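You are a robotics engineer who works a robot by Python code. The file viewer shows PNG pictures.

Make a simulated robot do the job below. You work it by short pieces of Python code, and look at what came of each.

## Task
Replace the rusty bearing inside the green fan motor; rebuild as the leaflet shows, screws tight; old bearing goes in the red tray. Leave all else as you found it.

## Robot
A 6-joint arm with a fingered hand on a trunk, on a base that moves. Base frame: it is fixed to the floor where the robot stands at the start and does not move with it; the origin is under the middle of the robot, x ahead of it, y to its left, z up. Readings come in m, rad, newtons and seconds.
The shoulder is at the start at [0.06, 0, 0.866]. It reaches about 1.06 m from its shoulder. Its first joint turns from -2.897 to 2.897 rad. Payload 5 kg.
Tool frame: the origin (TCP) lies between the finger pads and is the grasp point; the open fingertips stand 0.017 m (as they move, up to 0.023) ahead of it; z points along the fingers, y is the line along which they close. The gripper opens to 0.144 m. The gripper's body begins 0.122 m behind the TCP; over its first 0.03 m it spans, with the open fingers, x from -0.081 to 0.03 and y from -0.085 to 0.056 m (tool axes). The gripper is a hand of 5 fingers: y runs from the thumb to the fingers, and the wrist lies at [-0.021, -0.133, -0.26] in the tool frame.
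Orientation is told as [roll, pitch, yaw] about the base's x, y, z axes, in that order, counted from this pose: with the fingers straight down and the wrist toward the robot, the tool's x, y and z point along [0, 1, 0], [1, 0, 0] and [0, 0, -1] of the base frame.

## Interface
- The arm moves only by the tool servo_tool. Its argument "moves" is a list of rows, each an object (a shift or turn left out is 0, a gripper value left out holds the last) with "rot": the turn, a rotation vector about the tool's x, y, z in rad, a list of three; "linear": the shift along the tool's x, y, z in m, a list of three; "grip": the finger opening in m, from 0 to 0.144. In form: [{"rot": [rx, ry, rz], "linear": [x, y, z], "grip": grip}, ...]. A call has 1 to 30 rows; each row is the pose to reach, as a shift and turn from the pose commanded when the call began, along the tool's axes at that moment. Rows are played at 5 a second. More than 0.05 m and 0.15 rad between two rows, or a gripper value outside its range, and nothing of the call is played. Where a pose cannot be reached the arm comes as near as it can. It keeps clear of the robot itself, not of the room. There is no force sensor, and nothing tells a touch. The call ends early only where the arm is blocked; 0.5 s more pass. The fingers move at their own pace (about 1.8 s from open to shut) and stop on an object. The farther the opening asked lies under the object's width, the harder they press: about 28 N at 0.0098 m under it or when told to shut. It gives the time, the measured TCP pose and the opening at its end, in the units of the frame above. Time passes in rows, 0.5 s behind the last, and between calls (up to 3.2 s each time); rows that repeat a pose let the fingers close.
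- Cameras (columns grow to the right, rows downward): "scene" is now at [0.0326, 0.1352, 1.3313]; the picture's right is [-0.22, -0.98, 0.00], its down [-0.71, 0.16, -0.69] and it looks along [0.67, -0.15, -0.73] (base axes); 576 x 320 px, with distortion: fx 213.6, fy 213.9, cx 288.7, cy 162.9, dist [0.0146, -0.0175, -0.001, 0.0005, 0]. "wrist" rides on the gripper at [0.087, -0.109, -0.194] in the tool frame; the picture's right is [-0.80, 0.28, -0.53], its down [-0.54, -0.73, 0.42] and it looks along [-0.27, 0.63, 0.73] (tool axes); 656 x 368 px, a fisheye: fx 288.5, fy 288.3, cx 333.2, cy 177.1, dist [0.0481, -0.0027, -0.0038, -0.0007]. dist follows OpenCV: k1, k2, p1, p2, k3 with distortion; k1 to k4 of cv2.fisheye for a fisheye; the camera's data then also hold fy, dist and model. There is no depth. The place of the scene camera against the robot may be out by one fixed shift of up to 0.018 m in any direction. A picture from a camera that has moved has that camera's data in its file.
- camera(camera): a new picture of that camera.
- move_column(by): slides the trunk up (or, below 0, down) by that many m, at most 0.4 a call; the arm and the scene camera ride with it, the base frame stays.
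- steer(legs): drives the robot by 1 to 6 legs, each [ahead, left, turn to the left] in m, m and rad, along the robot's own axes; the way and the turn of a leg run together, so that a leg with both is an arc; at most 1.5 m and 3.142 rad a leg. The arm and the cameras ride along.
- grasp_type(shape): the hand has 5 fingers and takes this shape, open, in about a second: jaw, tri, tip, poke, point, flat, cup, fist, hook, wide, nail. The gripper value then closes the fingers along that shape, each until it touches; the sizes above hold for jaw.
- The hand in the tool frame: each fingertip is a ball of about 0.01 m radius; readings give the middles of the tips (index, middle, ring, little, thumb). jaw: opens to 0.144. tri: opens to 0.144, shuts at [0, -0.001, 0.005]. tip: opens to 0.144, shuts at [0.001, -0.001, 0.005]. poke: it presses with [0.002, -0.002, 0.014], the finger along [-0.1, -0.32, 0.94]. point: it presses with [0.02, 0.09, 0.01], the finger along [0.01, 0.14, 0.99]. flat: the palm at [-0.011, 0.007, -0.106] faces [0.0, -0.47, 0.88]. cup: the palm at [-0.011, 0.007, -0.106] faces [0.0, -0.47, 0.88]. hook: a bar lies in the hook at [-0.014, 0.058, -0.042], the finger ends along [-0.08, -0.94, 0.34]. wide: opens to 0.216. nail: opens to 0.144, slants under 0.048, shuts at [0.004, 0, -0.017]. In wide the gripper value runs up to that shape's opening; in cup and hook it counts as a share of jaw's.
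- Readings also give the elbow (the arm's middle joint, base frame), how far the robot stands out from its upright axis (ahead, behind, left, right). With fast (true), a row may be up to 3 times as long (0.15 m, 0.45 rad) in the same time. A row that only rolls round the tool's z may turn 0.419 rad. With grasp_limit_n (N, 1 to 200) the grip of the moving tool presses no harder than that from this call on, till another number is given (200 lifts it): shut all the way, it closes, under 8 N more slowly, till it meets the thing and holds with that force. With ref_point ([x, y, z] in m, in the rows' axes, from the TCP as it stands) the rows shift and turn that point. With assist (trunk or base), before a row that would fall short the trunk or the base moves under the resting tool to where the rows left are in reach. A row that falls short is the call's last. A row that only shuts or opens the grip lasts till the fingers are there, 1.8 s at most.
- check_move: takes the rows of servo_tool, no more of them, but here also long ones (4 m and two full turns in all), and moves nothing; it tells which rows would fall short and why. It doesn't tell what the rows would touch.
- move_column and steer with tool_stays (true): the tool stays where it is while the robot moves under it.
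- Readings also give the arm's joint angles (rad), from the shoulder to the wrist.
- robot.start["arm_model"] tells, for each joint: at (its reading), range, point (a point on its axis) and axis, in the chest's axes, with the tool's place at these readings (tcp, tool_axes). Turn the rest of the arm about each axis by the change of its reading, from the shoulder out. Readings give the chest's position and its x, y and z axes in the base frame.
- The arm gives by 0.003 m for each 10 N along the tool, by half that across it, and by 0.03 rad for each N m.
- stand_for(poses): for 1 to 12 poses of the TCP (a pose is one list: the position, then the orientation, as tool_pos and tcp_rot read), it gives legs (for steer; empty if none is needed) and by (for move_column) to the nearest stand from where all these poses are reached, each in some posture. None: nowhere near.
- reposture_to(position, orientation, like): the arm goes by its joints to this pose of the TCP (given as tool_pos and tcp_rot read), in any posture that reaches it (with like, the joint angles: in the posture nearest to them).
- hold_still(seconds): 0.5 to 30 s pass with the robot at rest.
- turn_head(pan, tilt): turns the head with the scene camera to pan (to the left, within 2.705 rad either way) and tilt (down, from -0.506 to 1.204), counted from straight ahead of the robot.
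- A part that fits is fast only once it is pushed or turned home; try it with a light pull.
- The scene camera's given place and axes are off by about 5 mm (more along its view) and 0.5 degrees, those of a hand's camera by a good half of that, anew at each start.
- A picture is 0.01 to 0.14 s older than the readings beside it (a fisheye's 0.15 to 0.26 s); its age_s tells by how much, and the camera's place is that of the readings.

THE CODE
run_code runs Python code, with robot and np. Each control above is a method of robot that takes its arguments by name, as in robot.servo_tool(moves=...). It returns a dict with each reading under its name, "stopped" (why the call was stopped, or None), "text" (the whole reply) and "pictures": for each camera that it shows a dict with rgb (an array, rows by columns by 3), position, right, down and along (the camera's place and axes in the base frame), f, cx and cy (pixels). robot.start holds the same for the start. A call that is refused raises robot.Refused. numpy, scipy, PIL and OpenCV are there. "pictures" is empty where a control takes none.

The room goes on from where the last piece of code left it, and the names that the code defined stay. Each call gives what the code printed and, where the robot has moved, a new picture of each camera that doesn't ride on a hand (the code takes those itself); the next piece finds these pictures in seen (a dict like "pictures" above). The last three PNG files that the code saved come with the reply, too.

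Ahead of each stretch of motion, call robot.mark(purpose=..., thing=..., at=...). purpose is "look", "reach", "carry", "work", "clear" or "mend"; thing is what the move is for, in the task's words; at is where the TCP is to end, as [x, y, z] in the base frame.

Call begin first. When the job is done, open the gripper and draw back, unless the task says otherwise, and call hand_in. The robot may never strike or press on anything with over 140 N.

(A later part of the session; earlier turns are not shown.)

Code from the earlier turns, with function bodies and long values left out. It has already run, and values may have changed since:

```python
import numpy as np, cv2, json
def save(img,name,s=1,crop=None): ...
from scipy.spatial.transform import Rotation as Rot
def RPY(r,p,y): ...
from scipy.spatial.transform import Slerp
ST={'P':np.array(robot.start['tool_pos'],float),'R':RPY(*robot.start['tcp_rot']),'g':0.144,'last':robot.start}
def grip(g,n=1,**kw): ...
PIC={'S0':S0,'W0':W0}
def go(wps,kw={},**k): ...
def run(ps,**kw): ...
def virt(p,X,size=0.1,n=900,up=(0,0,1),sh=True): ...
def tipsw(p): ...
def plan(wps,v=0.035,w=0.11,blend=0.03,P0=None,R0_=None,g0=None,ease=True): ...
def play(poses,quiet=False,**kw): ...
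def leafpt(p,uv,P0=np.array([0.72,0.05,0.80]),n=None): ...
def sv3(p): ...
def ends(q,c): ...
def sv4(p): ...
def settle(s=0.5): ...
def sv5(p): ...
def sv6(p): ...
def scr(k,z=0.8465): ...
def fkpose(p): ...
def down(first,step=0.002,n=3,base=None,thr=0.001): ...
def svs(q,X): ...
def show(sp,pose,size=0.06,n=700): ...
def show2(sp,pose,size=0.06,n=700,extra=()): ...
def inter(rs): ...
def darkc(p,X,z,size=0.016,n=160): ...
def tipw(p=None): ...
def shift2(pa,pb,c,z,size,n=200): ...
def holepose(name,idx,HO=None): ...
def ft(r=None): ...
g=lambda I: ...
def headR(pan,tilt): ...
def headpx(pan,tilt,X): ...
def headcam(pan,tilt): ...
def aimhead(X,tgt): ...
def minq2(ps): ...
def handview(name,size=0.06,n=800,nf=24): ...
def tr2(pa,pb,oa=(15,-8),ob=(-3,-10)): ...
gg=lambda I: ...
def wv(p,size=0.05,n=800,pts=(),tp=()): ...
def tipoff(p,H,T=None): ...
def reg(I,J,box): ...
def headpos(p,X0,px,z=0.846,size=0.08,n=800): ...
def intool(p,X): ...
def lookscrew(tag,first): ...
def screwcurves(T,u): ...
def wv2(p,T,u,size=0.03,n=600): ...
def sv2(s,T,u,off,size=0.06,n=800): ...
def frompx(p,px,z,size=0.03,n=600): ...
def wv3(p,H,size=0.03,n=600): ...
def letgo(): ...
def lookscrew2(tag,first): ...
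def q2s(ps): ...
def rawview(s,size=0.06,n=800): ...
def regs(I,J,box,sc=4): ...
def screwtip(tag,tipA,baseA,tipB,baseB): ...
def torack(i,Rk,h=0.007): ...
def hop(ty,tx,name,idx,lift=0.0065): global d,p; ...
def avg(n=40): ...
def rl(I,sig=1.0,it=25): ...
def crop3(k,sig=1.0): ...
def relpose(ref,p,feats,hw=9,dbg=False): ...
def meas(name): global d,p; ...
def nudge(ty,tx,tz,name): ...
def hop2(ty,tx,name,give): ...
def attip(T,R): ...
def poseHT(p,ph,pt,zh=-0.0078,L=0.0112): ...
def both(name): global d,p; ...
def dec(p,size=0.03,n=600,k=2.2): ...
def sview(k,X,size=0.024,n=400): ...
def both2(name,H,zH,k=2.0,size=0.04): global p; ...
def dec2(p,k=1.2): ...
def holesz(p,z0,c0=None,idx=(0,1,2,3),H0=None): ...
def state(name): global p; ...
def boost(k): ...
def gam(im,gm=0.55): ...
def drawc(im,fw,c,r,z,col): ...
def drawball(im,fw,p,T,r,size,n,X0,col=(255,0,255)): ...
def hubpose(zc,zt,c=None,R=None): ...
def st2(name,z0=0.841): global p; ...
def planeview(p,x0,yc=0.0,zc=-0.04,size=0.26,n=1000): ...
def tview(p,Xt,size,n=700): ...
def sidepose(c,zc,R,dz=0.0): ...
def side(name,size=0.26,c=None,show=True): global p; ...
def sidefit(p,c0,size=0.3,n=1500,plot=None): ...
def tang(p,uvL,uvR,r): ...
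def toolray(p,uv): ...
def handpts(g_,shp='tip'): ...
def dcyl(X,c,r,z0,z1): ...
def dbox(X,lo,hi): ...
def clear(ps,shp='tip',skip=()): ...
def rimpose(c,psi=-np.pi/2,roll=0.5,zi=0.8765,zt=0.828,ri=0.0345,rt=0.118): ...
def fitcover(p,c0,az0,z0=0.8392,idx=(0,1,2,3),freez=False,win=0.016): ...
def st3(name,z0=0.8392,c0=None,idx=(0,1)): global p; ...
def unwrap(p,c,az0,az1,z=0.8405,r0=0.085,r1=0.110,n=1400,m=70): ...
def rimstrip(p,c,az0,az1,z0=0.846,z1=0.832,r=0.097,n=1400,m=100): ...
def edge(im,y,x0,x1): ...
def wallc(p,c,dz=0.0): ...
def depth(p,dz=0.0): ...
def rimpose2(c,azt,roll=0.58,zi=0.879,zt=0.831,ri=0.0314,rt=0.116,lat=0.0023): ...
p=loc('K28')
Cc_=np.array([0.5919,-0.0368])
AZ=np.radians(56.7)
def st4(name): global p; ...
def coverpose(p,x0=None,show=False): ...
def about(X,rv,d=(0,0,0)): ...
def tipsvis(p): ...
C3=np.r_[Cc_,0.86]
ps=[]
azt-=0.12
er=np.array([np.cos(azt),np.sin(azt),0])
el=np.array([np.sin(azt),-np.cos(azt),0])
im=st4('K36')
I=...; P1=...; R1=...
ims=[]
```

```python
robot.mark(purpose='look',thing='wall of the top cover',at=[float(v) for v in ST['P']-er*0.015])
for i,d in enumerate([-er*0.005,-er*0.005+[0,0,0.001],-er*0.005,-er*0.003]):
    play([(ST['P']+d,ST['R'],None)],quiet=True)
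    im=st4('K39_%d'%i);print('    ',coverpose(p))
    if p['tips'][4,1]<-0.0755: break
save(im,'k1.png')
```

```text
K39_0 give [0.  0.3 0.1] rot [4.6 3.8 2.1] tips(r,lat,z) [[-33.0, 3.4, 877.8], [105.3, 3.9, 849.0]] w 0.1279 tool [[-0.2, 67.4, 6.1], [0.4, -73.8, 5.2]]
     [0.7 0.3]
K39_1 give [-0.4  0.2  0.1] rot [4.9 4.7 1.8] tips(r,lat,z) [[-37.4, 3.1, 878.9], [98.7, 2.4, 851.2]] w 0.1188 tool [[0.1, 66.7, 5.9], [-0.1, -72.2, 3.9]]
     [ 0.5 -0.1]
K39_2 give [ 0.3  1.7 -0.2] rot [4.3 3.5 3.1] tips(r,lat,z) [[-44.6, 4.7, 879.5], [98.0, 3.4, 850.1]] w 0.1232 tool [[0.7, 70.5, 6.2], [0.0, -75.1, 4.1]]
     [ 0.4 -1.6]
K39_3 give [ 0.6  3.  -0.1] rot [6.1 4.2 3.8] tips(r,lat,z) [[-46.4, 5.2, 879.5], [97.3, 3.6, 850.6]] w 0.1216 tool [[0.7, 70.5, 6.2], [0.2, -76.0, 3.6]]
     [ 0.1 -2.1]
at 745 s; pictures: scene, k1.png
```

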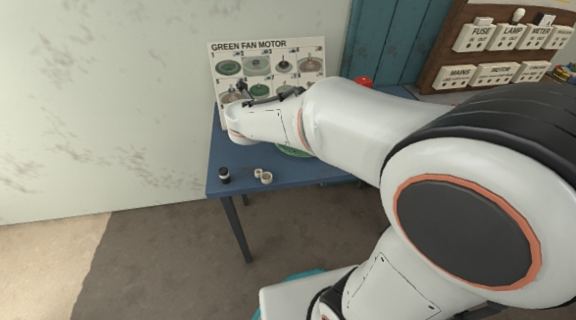

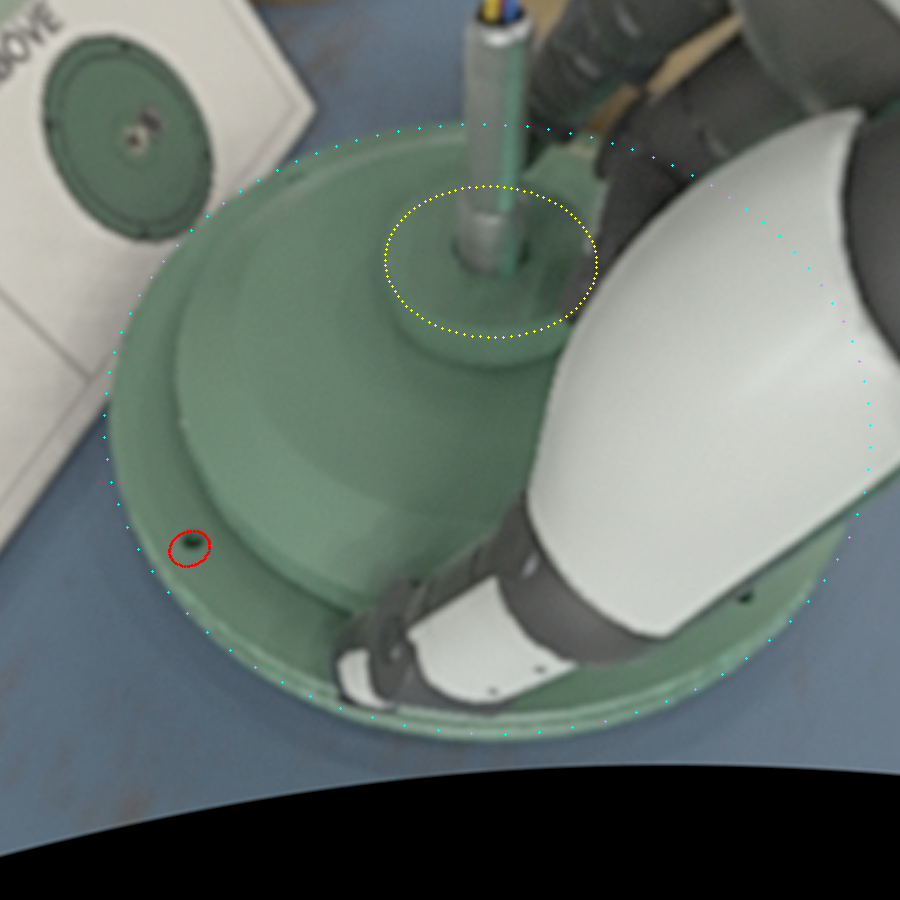

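```python
robot.mark(purpose='look',thing='wall of the top cover',at=[float(v) for v in ST['P']+[0,0,0.008]])
def hole2(p):
    out=[]
    for a in (AZ,AZ+np.pi/2):
        H=Cc_+0.097*np.array([np.cos(a),np.sin(a)]);h=darkc(p,np.r_[H+[0,-0.002],0.8405],0.8405,0.016);out.append(np.round((h[:2]-H)*1000,1).tolist())
    return out
ims=[im];print(hole2(p))
for i in range(4):
    play([(ST['P']+[0,0,0.002],ST['R'],None)],quiet=True)
    ims.append(st4('K40_%d'%i));print('    ',hole2(p))
save(np.hstack([ims[2],ims[-1]]),'k1.png')
```

```text
[[0.2, -2.1], [-0.2, -2.3]]
K40_0 give [-0.5  0.8  2. ] rot [10.6  2.4  4.6] tips(r,lat,z) [[-48.5, 3.9, 883.3], [80.0, 4.3, 857.0]] w 0.1181 tool [[0.7, 70.5, 6.2], [1.2, -60.6, 5.8]]
     [[0.5, -3.6], [0.5, -3.6]]
K40_1 give [0.5 0.  0.2] rot [2.  4.2 2.5] tips(r,lat,z) [[-49.3, 4.8, 884.0], [90.3, 3.8, 854.6]] w 0.1224 tool [[0.7, 70.5, 6.2], [0.1, -72.1, 4.6]]
     [[0.5, -3.5], [0.9, -3.7]]
K40_2 give [-0.3 -0.1  0.8] rot [2.3 4.1 2. ] tips(r,lat,z) [[-49.4, 3.9, 886.6], [89.5, 2.2, 857.0]] w 0.121 tool [[0.7, 70.5, 6.2], [-0.8, -71.5, 4.4]]
     [[0.6, -3.6], [0.6, -3.7]]
K40_3 give [ 0.4 -0.5  0.2] rot [2.  3.7 2.2] tips(r,lat,z) [[-49.7, 4.6, 888.0], [89.1, 2.8, 858.4]] w 0.121 tool [[0.7, 70.5, 6.2], [-0.8, -71.5, 4.4]]
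     [[0.6, -3.5], [0.6, -3.6]]
at 750 s; pictures: scene, k1.png
```

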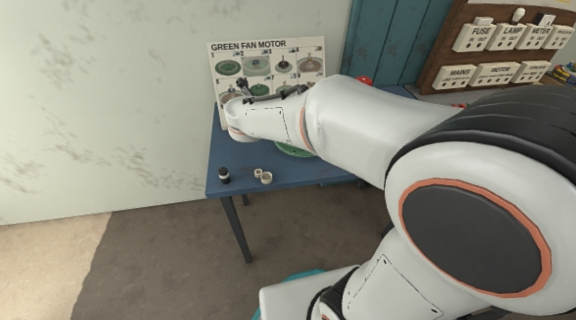

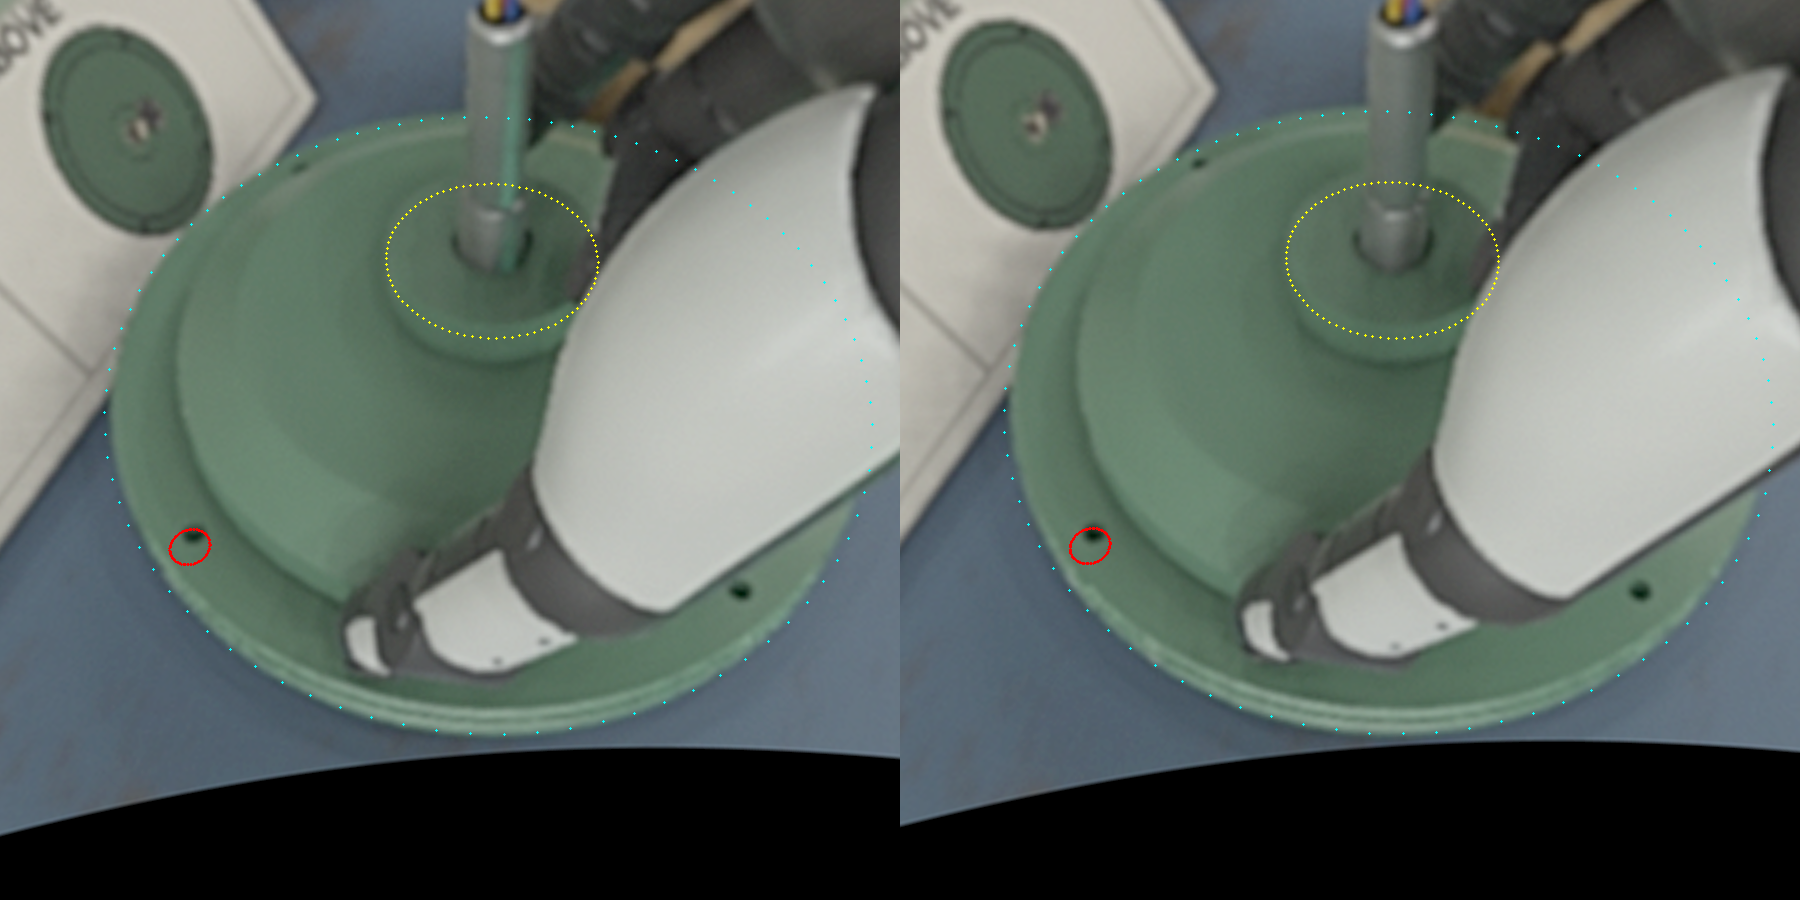

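```python
Cc_=np.array([0.5925,-0.0404])+[0.0024,-0.0031]   # as the side view sees it
Rs=RPY(-1.28,-0.012,0.207);a_=Rs[:2,2]/np.linalg.norm(Rs[:2,2])
Pg=sidepose(Cc_+0.0055*a_,0.8785,Rs)+[-0.0005,-0.0006,-0.0032]
Rm=Slerp([0,1],Rot.from_matrix([ST['R'],Rs]))(0.5).as_matrix()
ST['g']=0.12
wps=[(ST['P']+[-0.003,0.003,0.085],ST['R'],0.12),(np.r_[Cc_+[-0.02,0.06],1.0],Rm,0.09),(Pg+[0,0.004,0.06],Rs,0.064),(Pg+[0,0,0.003],Rs,0.064,0.012)]
ps=plan(wps,w=0.13);clear(ps[1:]);print(minq2(ps),len(ps))
robot.mark(purpose='mend',thing='top cover of the fan motor',at=[float(v) for v in Pg])
run(ps,grasp_limit_n=200)
save(side('K41'),'k1.png');depth(p)
```

```text
shaft 21 mm@2 [0, 68, 5]; dome 3 mm@24 [0, -42, 4]; flange 27 mm@24 [0, -42, 4]; table 24 mm@24 [87, -109, -200]; clip 1 mm@24 [87, -109, -200]; leaf 35 mm@2 [-21, -133, -260]
-0.15271693092651362 26
t 755.4 pos [0.5955, -0.0437, 0.8815] rot [-1.28, -0.014, 0.208] w 0.0627 | err mm [1.  1.1 1.8] mrad [ 0. -2.  1.] stopped None
K41 give [1.6 0.7 2.2] rot [ 2.8 -2.8 -0.1] tips z [880.8 880.6] r [42.6 41.7] mid [ 1.4 -5.5] w 0.0627 tool [[-0.1, 40.9, 6.3], [-0.4, -42.6, 3.7]]
   cover [0.1 0.5] depth [7.4 4.7]
at 756 s; pictures: scene, k1.png
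```

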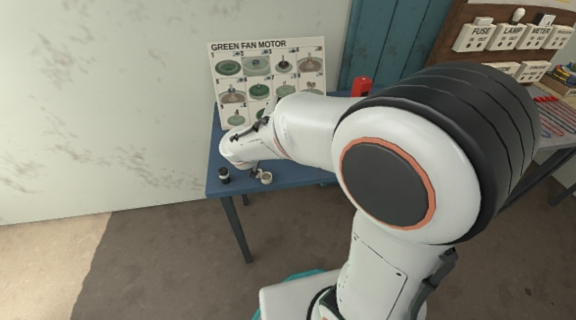

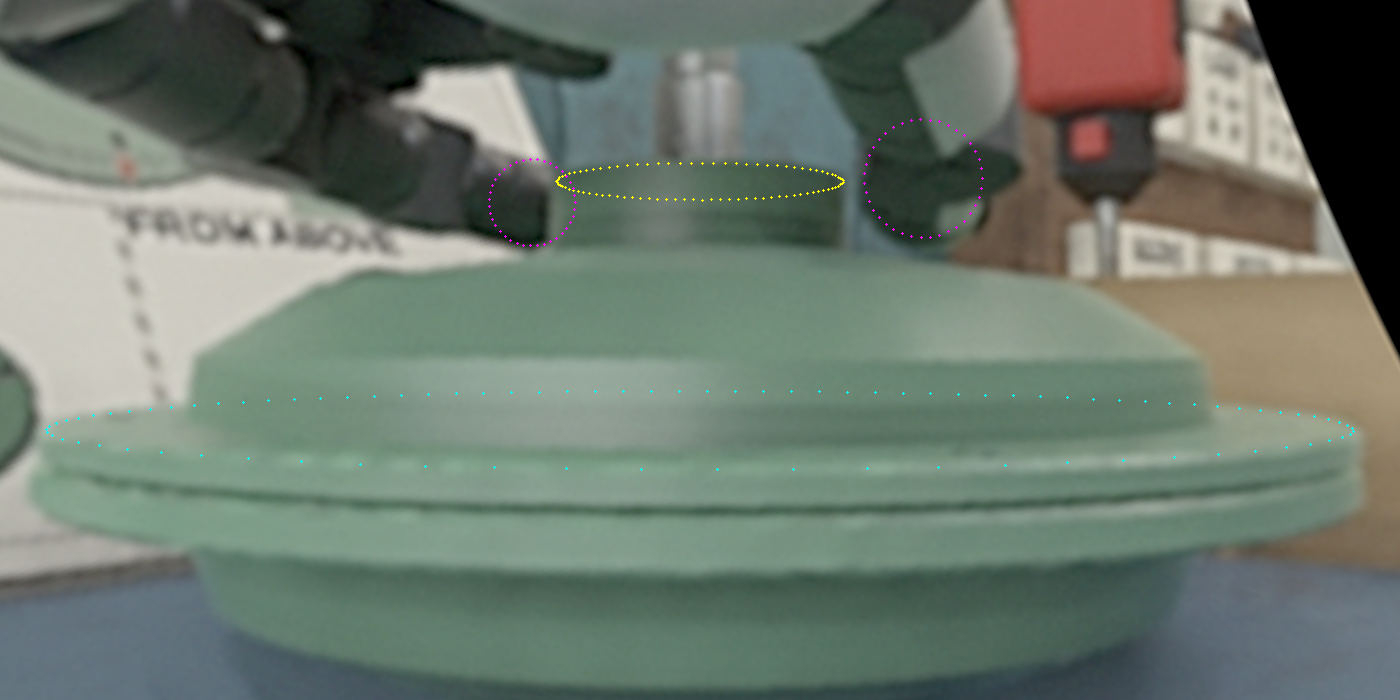

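```python
P1=ST['P']+[-0.0008,0,-0.0028]
robot.mark(purpose='reach',thing='top cover of the fan motor',at=[float(v) for v in P1])
play([(P1,Rs,0.06),(P1,Rs,0.06)],quiet=True)
side('K42',show=False);depth(p)
grip(0.02,n=2,grasp_limit_n=7)
ims=[side('K43',show=False)[100:560]];depth(p)
grip(0.02,n=1,grasp_limit_n=16)
ims+=[side('K44',show=False)[100:560]];depth(p)
save(np.vstack(ims),'k1.png')
```

```text
K42 give [1.2 1.3 2. ] rot [ 3.2 -1.9  0.3] tips z [877.5 878. ] r [40.5 41.8] mid [ 0.3 -4.3] w 0.0608 tool [[0.8, 40.2, 4.5], [-0.9, -41.6, 4.3]]
   cover [0.  0.5] depth [4.7 4.8]
t 758.8 pos [0.5922, -0.0438, 0.8805] rot [-1.278, -0.014, 0.209] w 0.0372 | err mm [-1.5  1.   3.6] mrad [ 2. -2.  2.] stopped None
K43 give [0.8 1.3 3.4] rot [ 2.5 -3.  -0.4] tips z [879.  880.7] r [27.6 32.8] mid [-1.6 -5.5] w 0.0372 tool [[0.1, 27.4, 5.8], [-2.2, -32.1, 4.2]]
   cover [-0.2  0.9] depth [6.4 5.3]
t 760.0 pos [0.5923, -0.0442, 0.8805] rot [-1.278, -0.014, 0.207] w 0.0359 | err mm [-1.4  0.6  3.6] mrad [ 2. -2.  0.] stopped None
K44 give [0.7 1.1 3.4] rot [ 2.5 -2.8 -1.2] tips z [878.9 880.1] r [27.5 32.4] mid [-1.5 -5.4] w 0.0356 tool [[0.1, 27.4, 5.8], [-1.5, -31.6, 3.9]]
   cover [-0.2  0.9] depth [6.7 5.1]
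at 760 s; pictures: scene, k1.png
```

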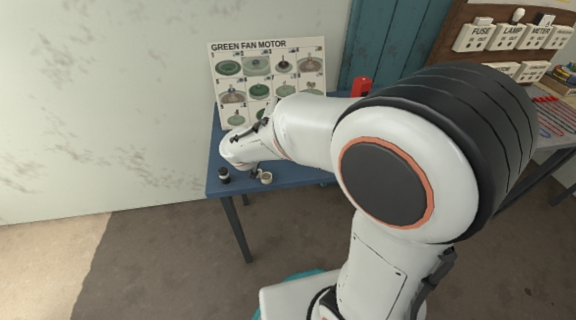

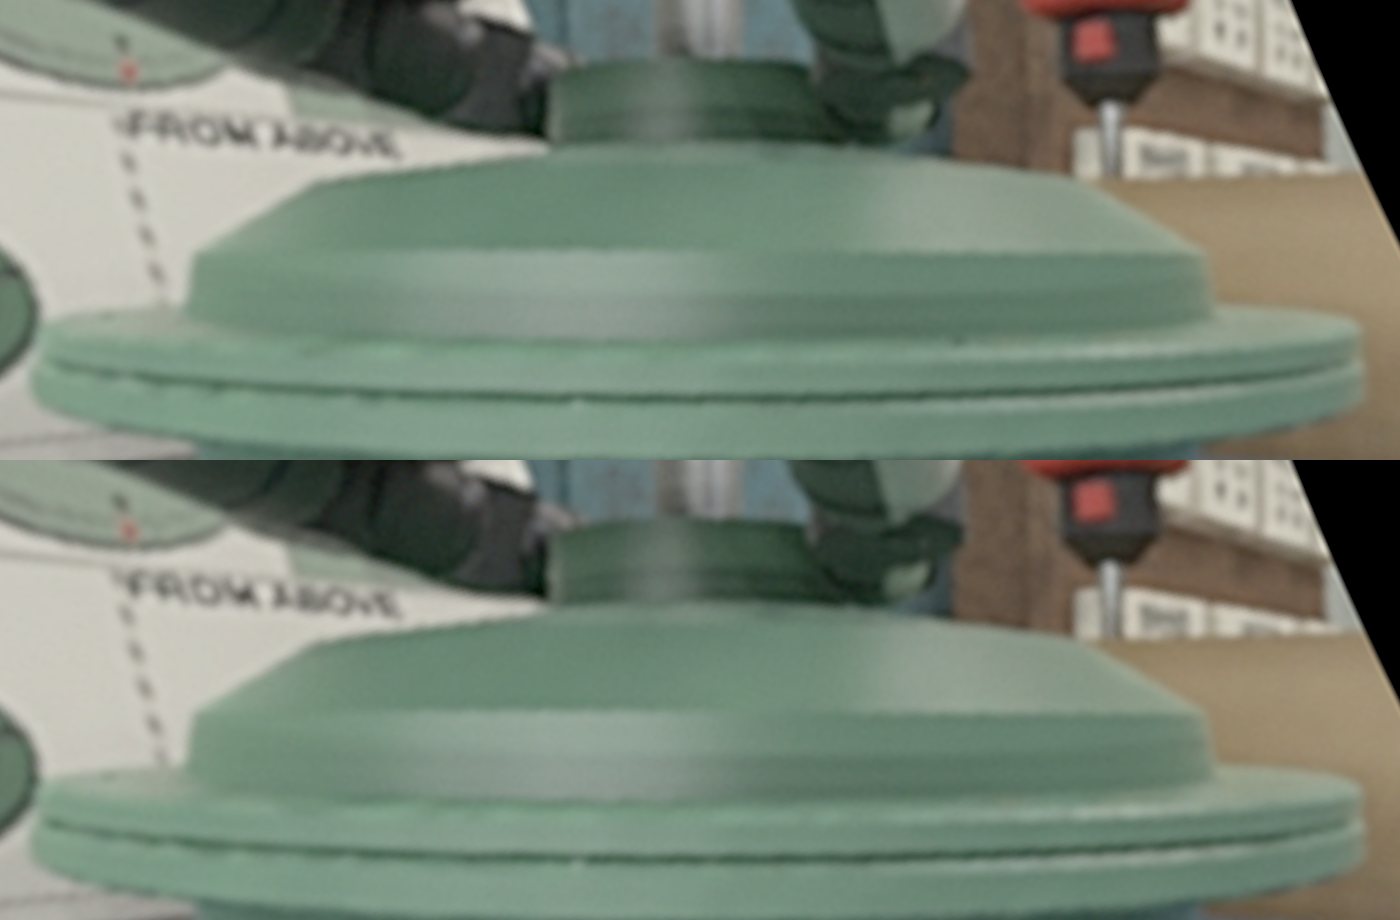

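```python
import inspect
r=robot.camera(camera='wrist');pw=r['pictures']['wrist']
r=robot.camera(camera='scene');psn=r['pictures']['scene']
from PIL import Image
Image.fromarray(pw['rgb']).resize((1312,736),Image.LANCZOS).save('c3_w.png')
Image.fromarray(psn['rgb']).resize((1728,960),Image.LANCZOS).save('c3_s.png')
```

```text
at 760 s; pictures: c3_w.png, c3_s.png
```

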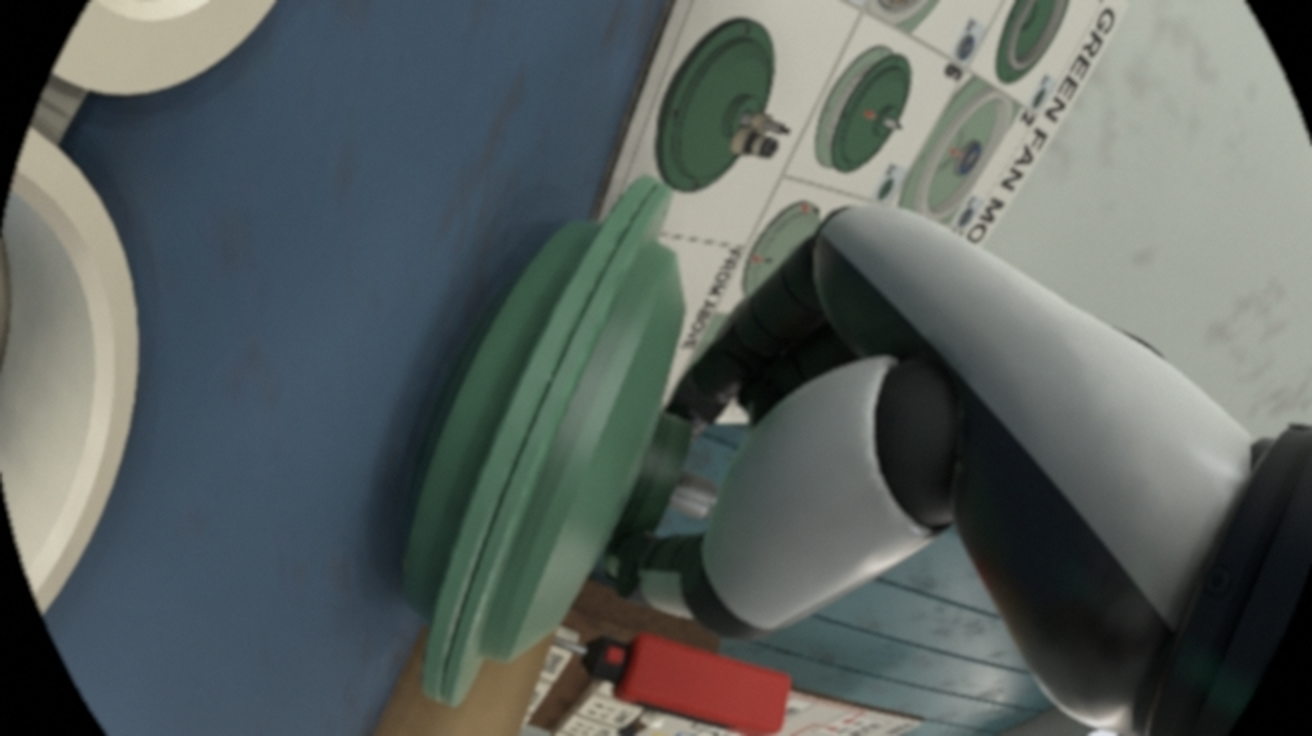

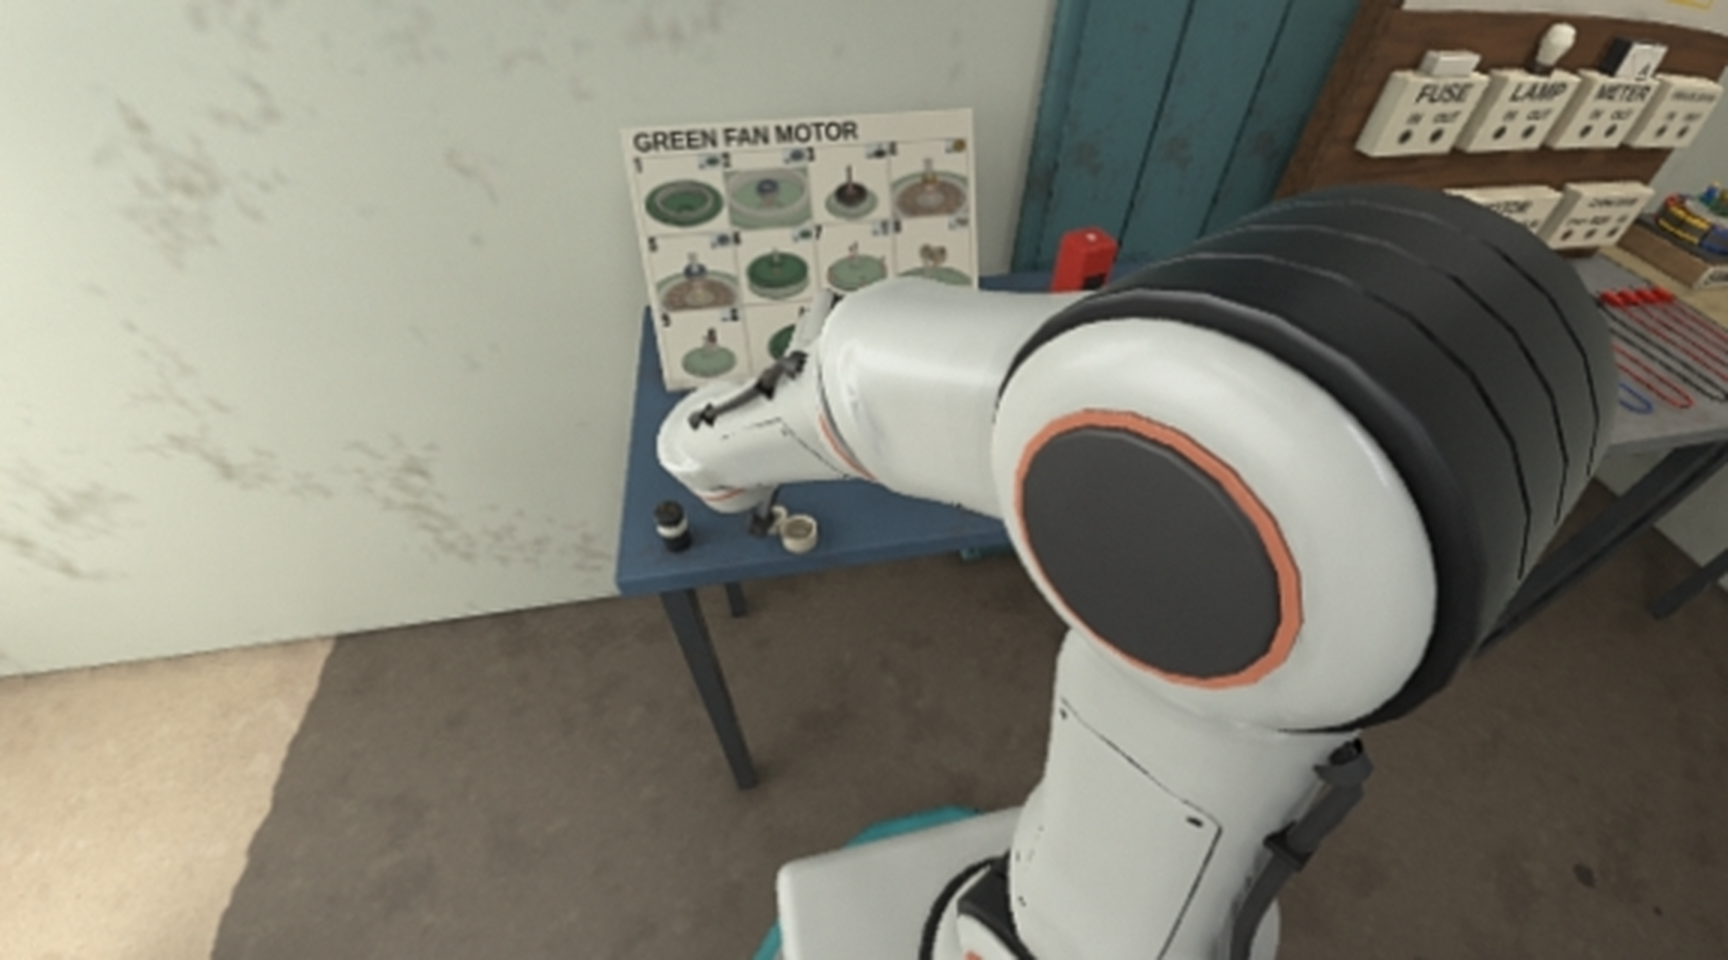

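```python
robot.mark(purpose='work',thing='top cover of the fan motor',at=[0.594,-0.045,0.89])
r=go([(ST['P']+np.array([0,0,0.0015]),)],v=0.004,kw=dict(grasp_limit_n=200))
a=side('S40',show=False);depth(p)
save(a,'c3_a.png')
```

```text
t 761.3 pos [0.596, -0.0402, 0.8887] rot [-1.281, -0.022, 0.203] w 0.0319 | err mm [ 2.3  4.6 10.3] mrad [  1. -10.  -4.] stopped None
S40 give [ 2.2  2.6 10.4] rot [  2.4 -22.8   3.1] tips z [887.5 890.6] r [16.4 13.8] mid [ 1.4 -1. ] w 0.0214 tool [[0.7, 14.8, 4.0], [-2.5, -15.0, 0.4]]
   cover [-1.2  2.3] depth [5.1 2.5]
at 762 s; pictures: scene, c3_a.png
```

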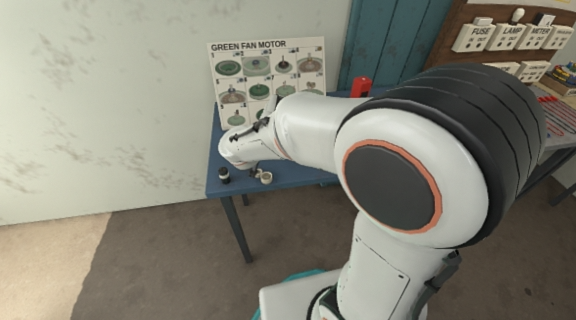

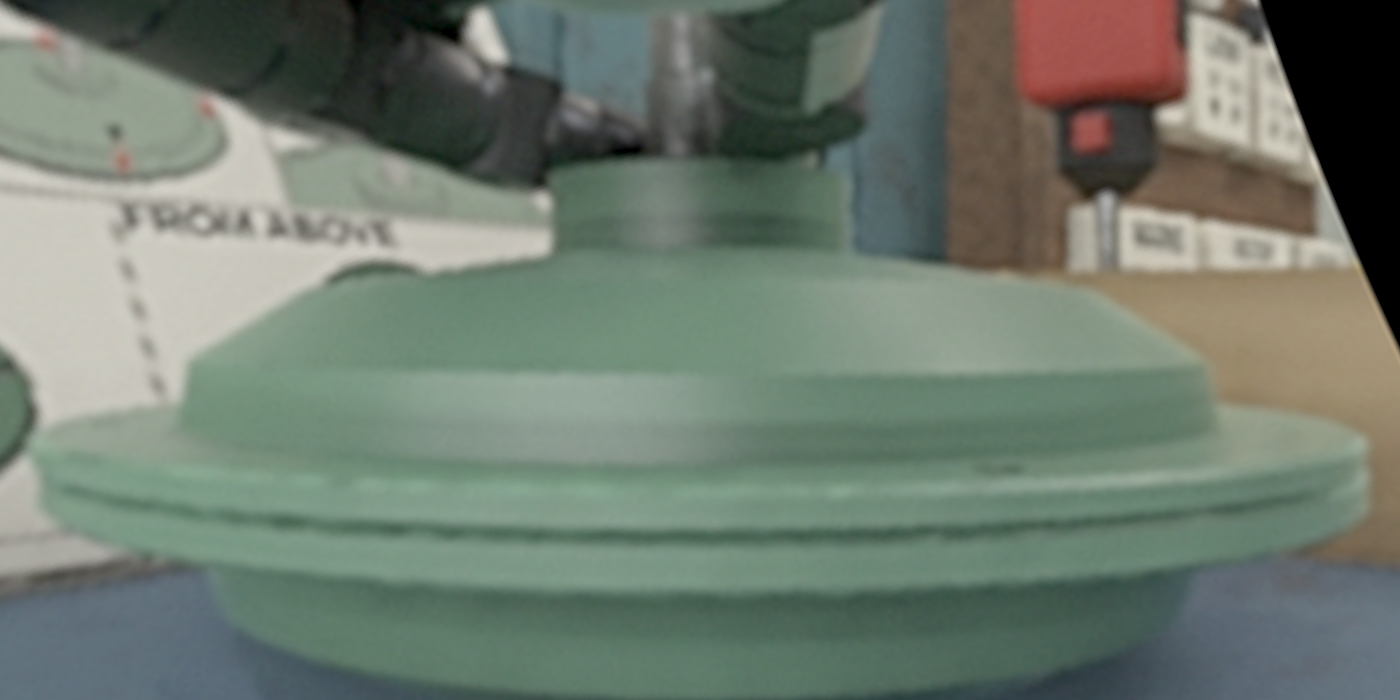

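```python
robot.mark(purpose='mend',thing='shaft of the fan motor',at=[0.594,-0.045,0.895])
P0_=ST['P'].copy()
r=go([(P0_+np.array([0.001,0.0,0.013]),ST['R'],0.02)],v=0.012)
r=grip(0.0,1)
a=side('S41',show=False);depth(p)
save(a,'c3_a.png')
```

```text
t 763.2 pos [0.596, -0.0428, 0.8936] rot [-1.279, -0.014, 0.209] w 0.0173 | err mm [1.3 2.  2.2] mrad [ 1. -2.  2.] stopped None
t 764.1 pos [0.5944, -0.0423, 0.8949] rot [-1.279, -0.015, 0.209] w 0.0133 | err mm [-0.3  2.5  3.5] mrad [ 2. -3.  2.] stopped None
S41 give [ 1.5 -1.4  5. ] rot [ -2.  -14.1  -1.5] tips z [891.5 904.6] r [11.5  4.3] mid [-3.6  0.8] w 0.009 tool [[6.3, -11.9, -4.8], [-7.0, 3.7, -4.6]]
   cover [-0.   0.3] depth [-3.2  0.8]
at 765 s; pictures: scene, c3_a.png
```

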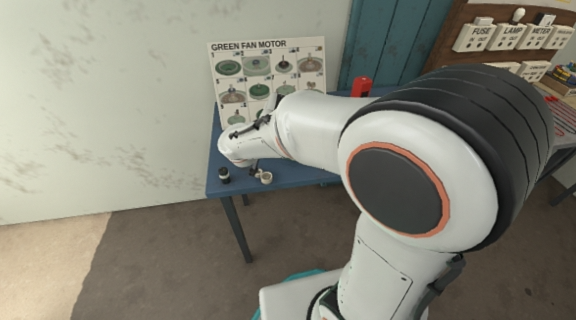

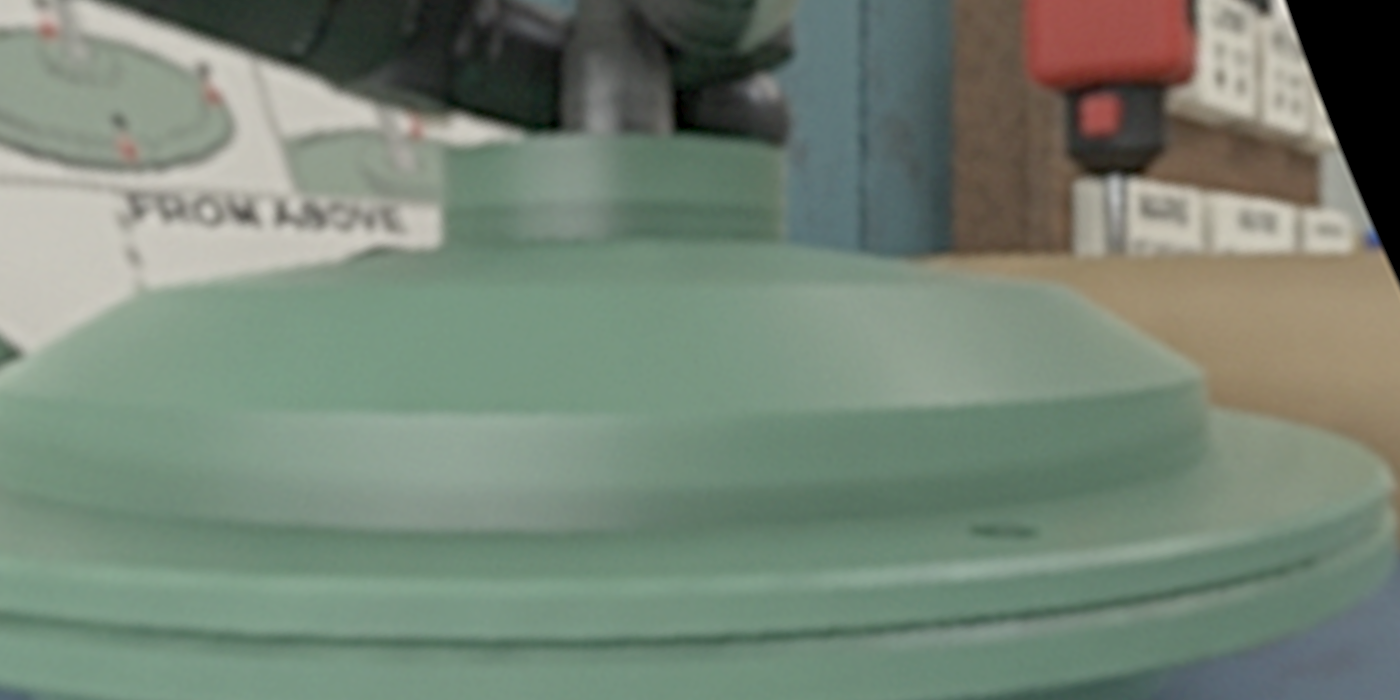

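```python
robot.mark(purpose='clear',thing='shaft of the fan motor',at=[0.595,-0.045,0.90])
r=play([(ST['P']+np.array([0,0,0.003]),ST['R'],0.06)]*4)
a=side('S42',show=False)
Image.fromarray(p['rgb']).resize((1312,736),Image.LANCZOS).save('c3_w.png')
save(a,'c3_a.png')
```

```text
t 766.1 pos [0.5952, -0.0394, 0.8973] rot [-1.283, -0.013, 0.209] w 0.0514 | err mm [0.5 5.4 2.9] mrad [-3. -2.  2.] stopped None
S42 give [1.7 4.1 4.3] rot [-1.3 -1.  -2.7] tips z [897.6 897.1] r [42.3 38.4] mid [ 2.4 -2. ] w 0.0579 tool [[0.0, 40.1, 5.7], [-0.1, -40.5, 4.5]]
at 768 s; pictures: scene, c3_w.png, c3_a.png
```

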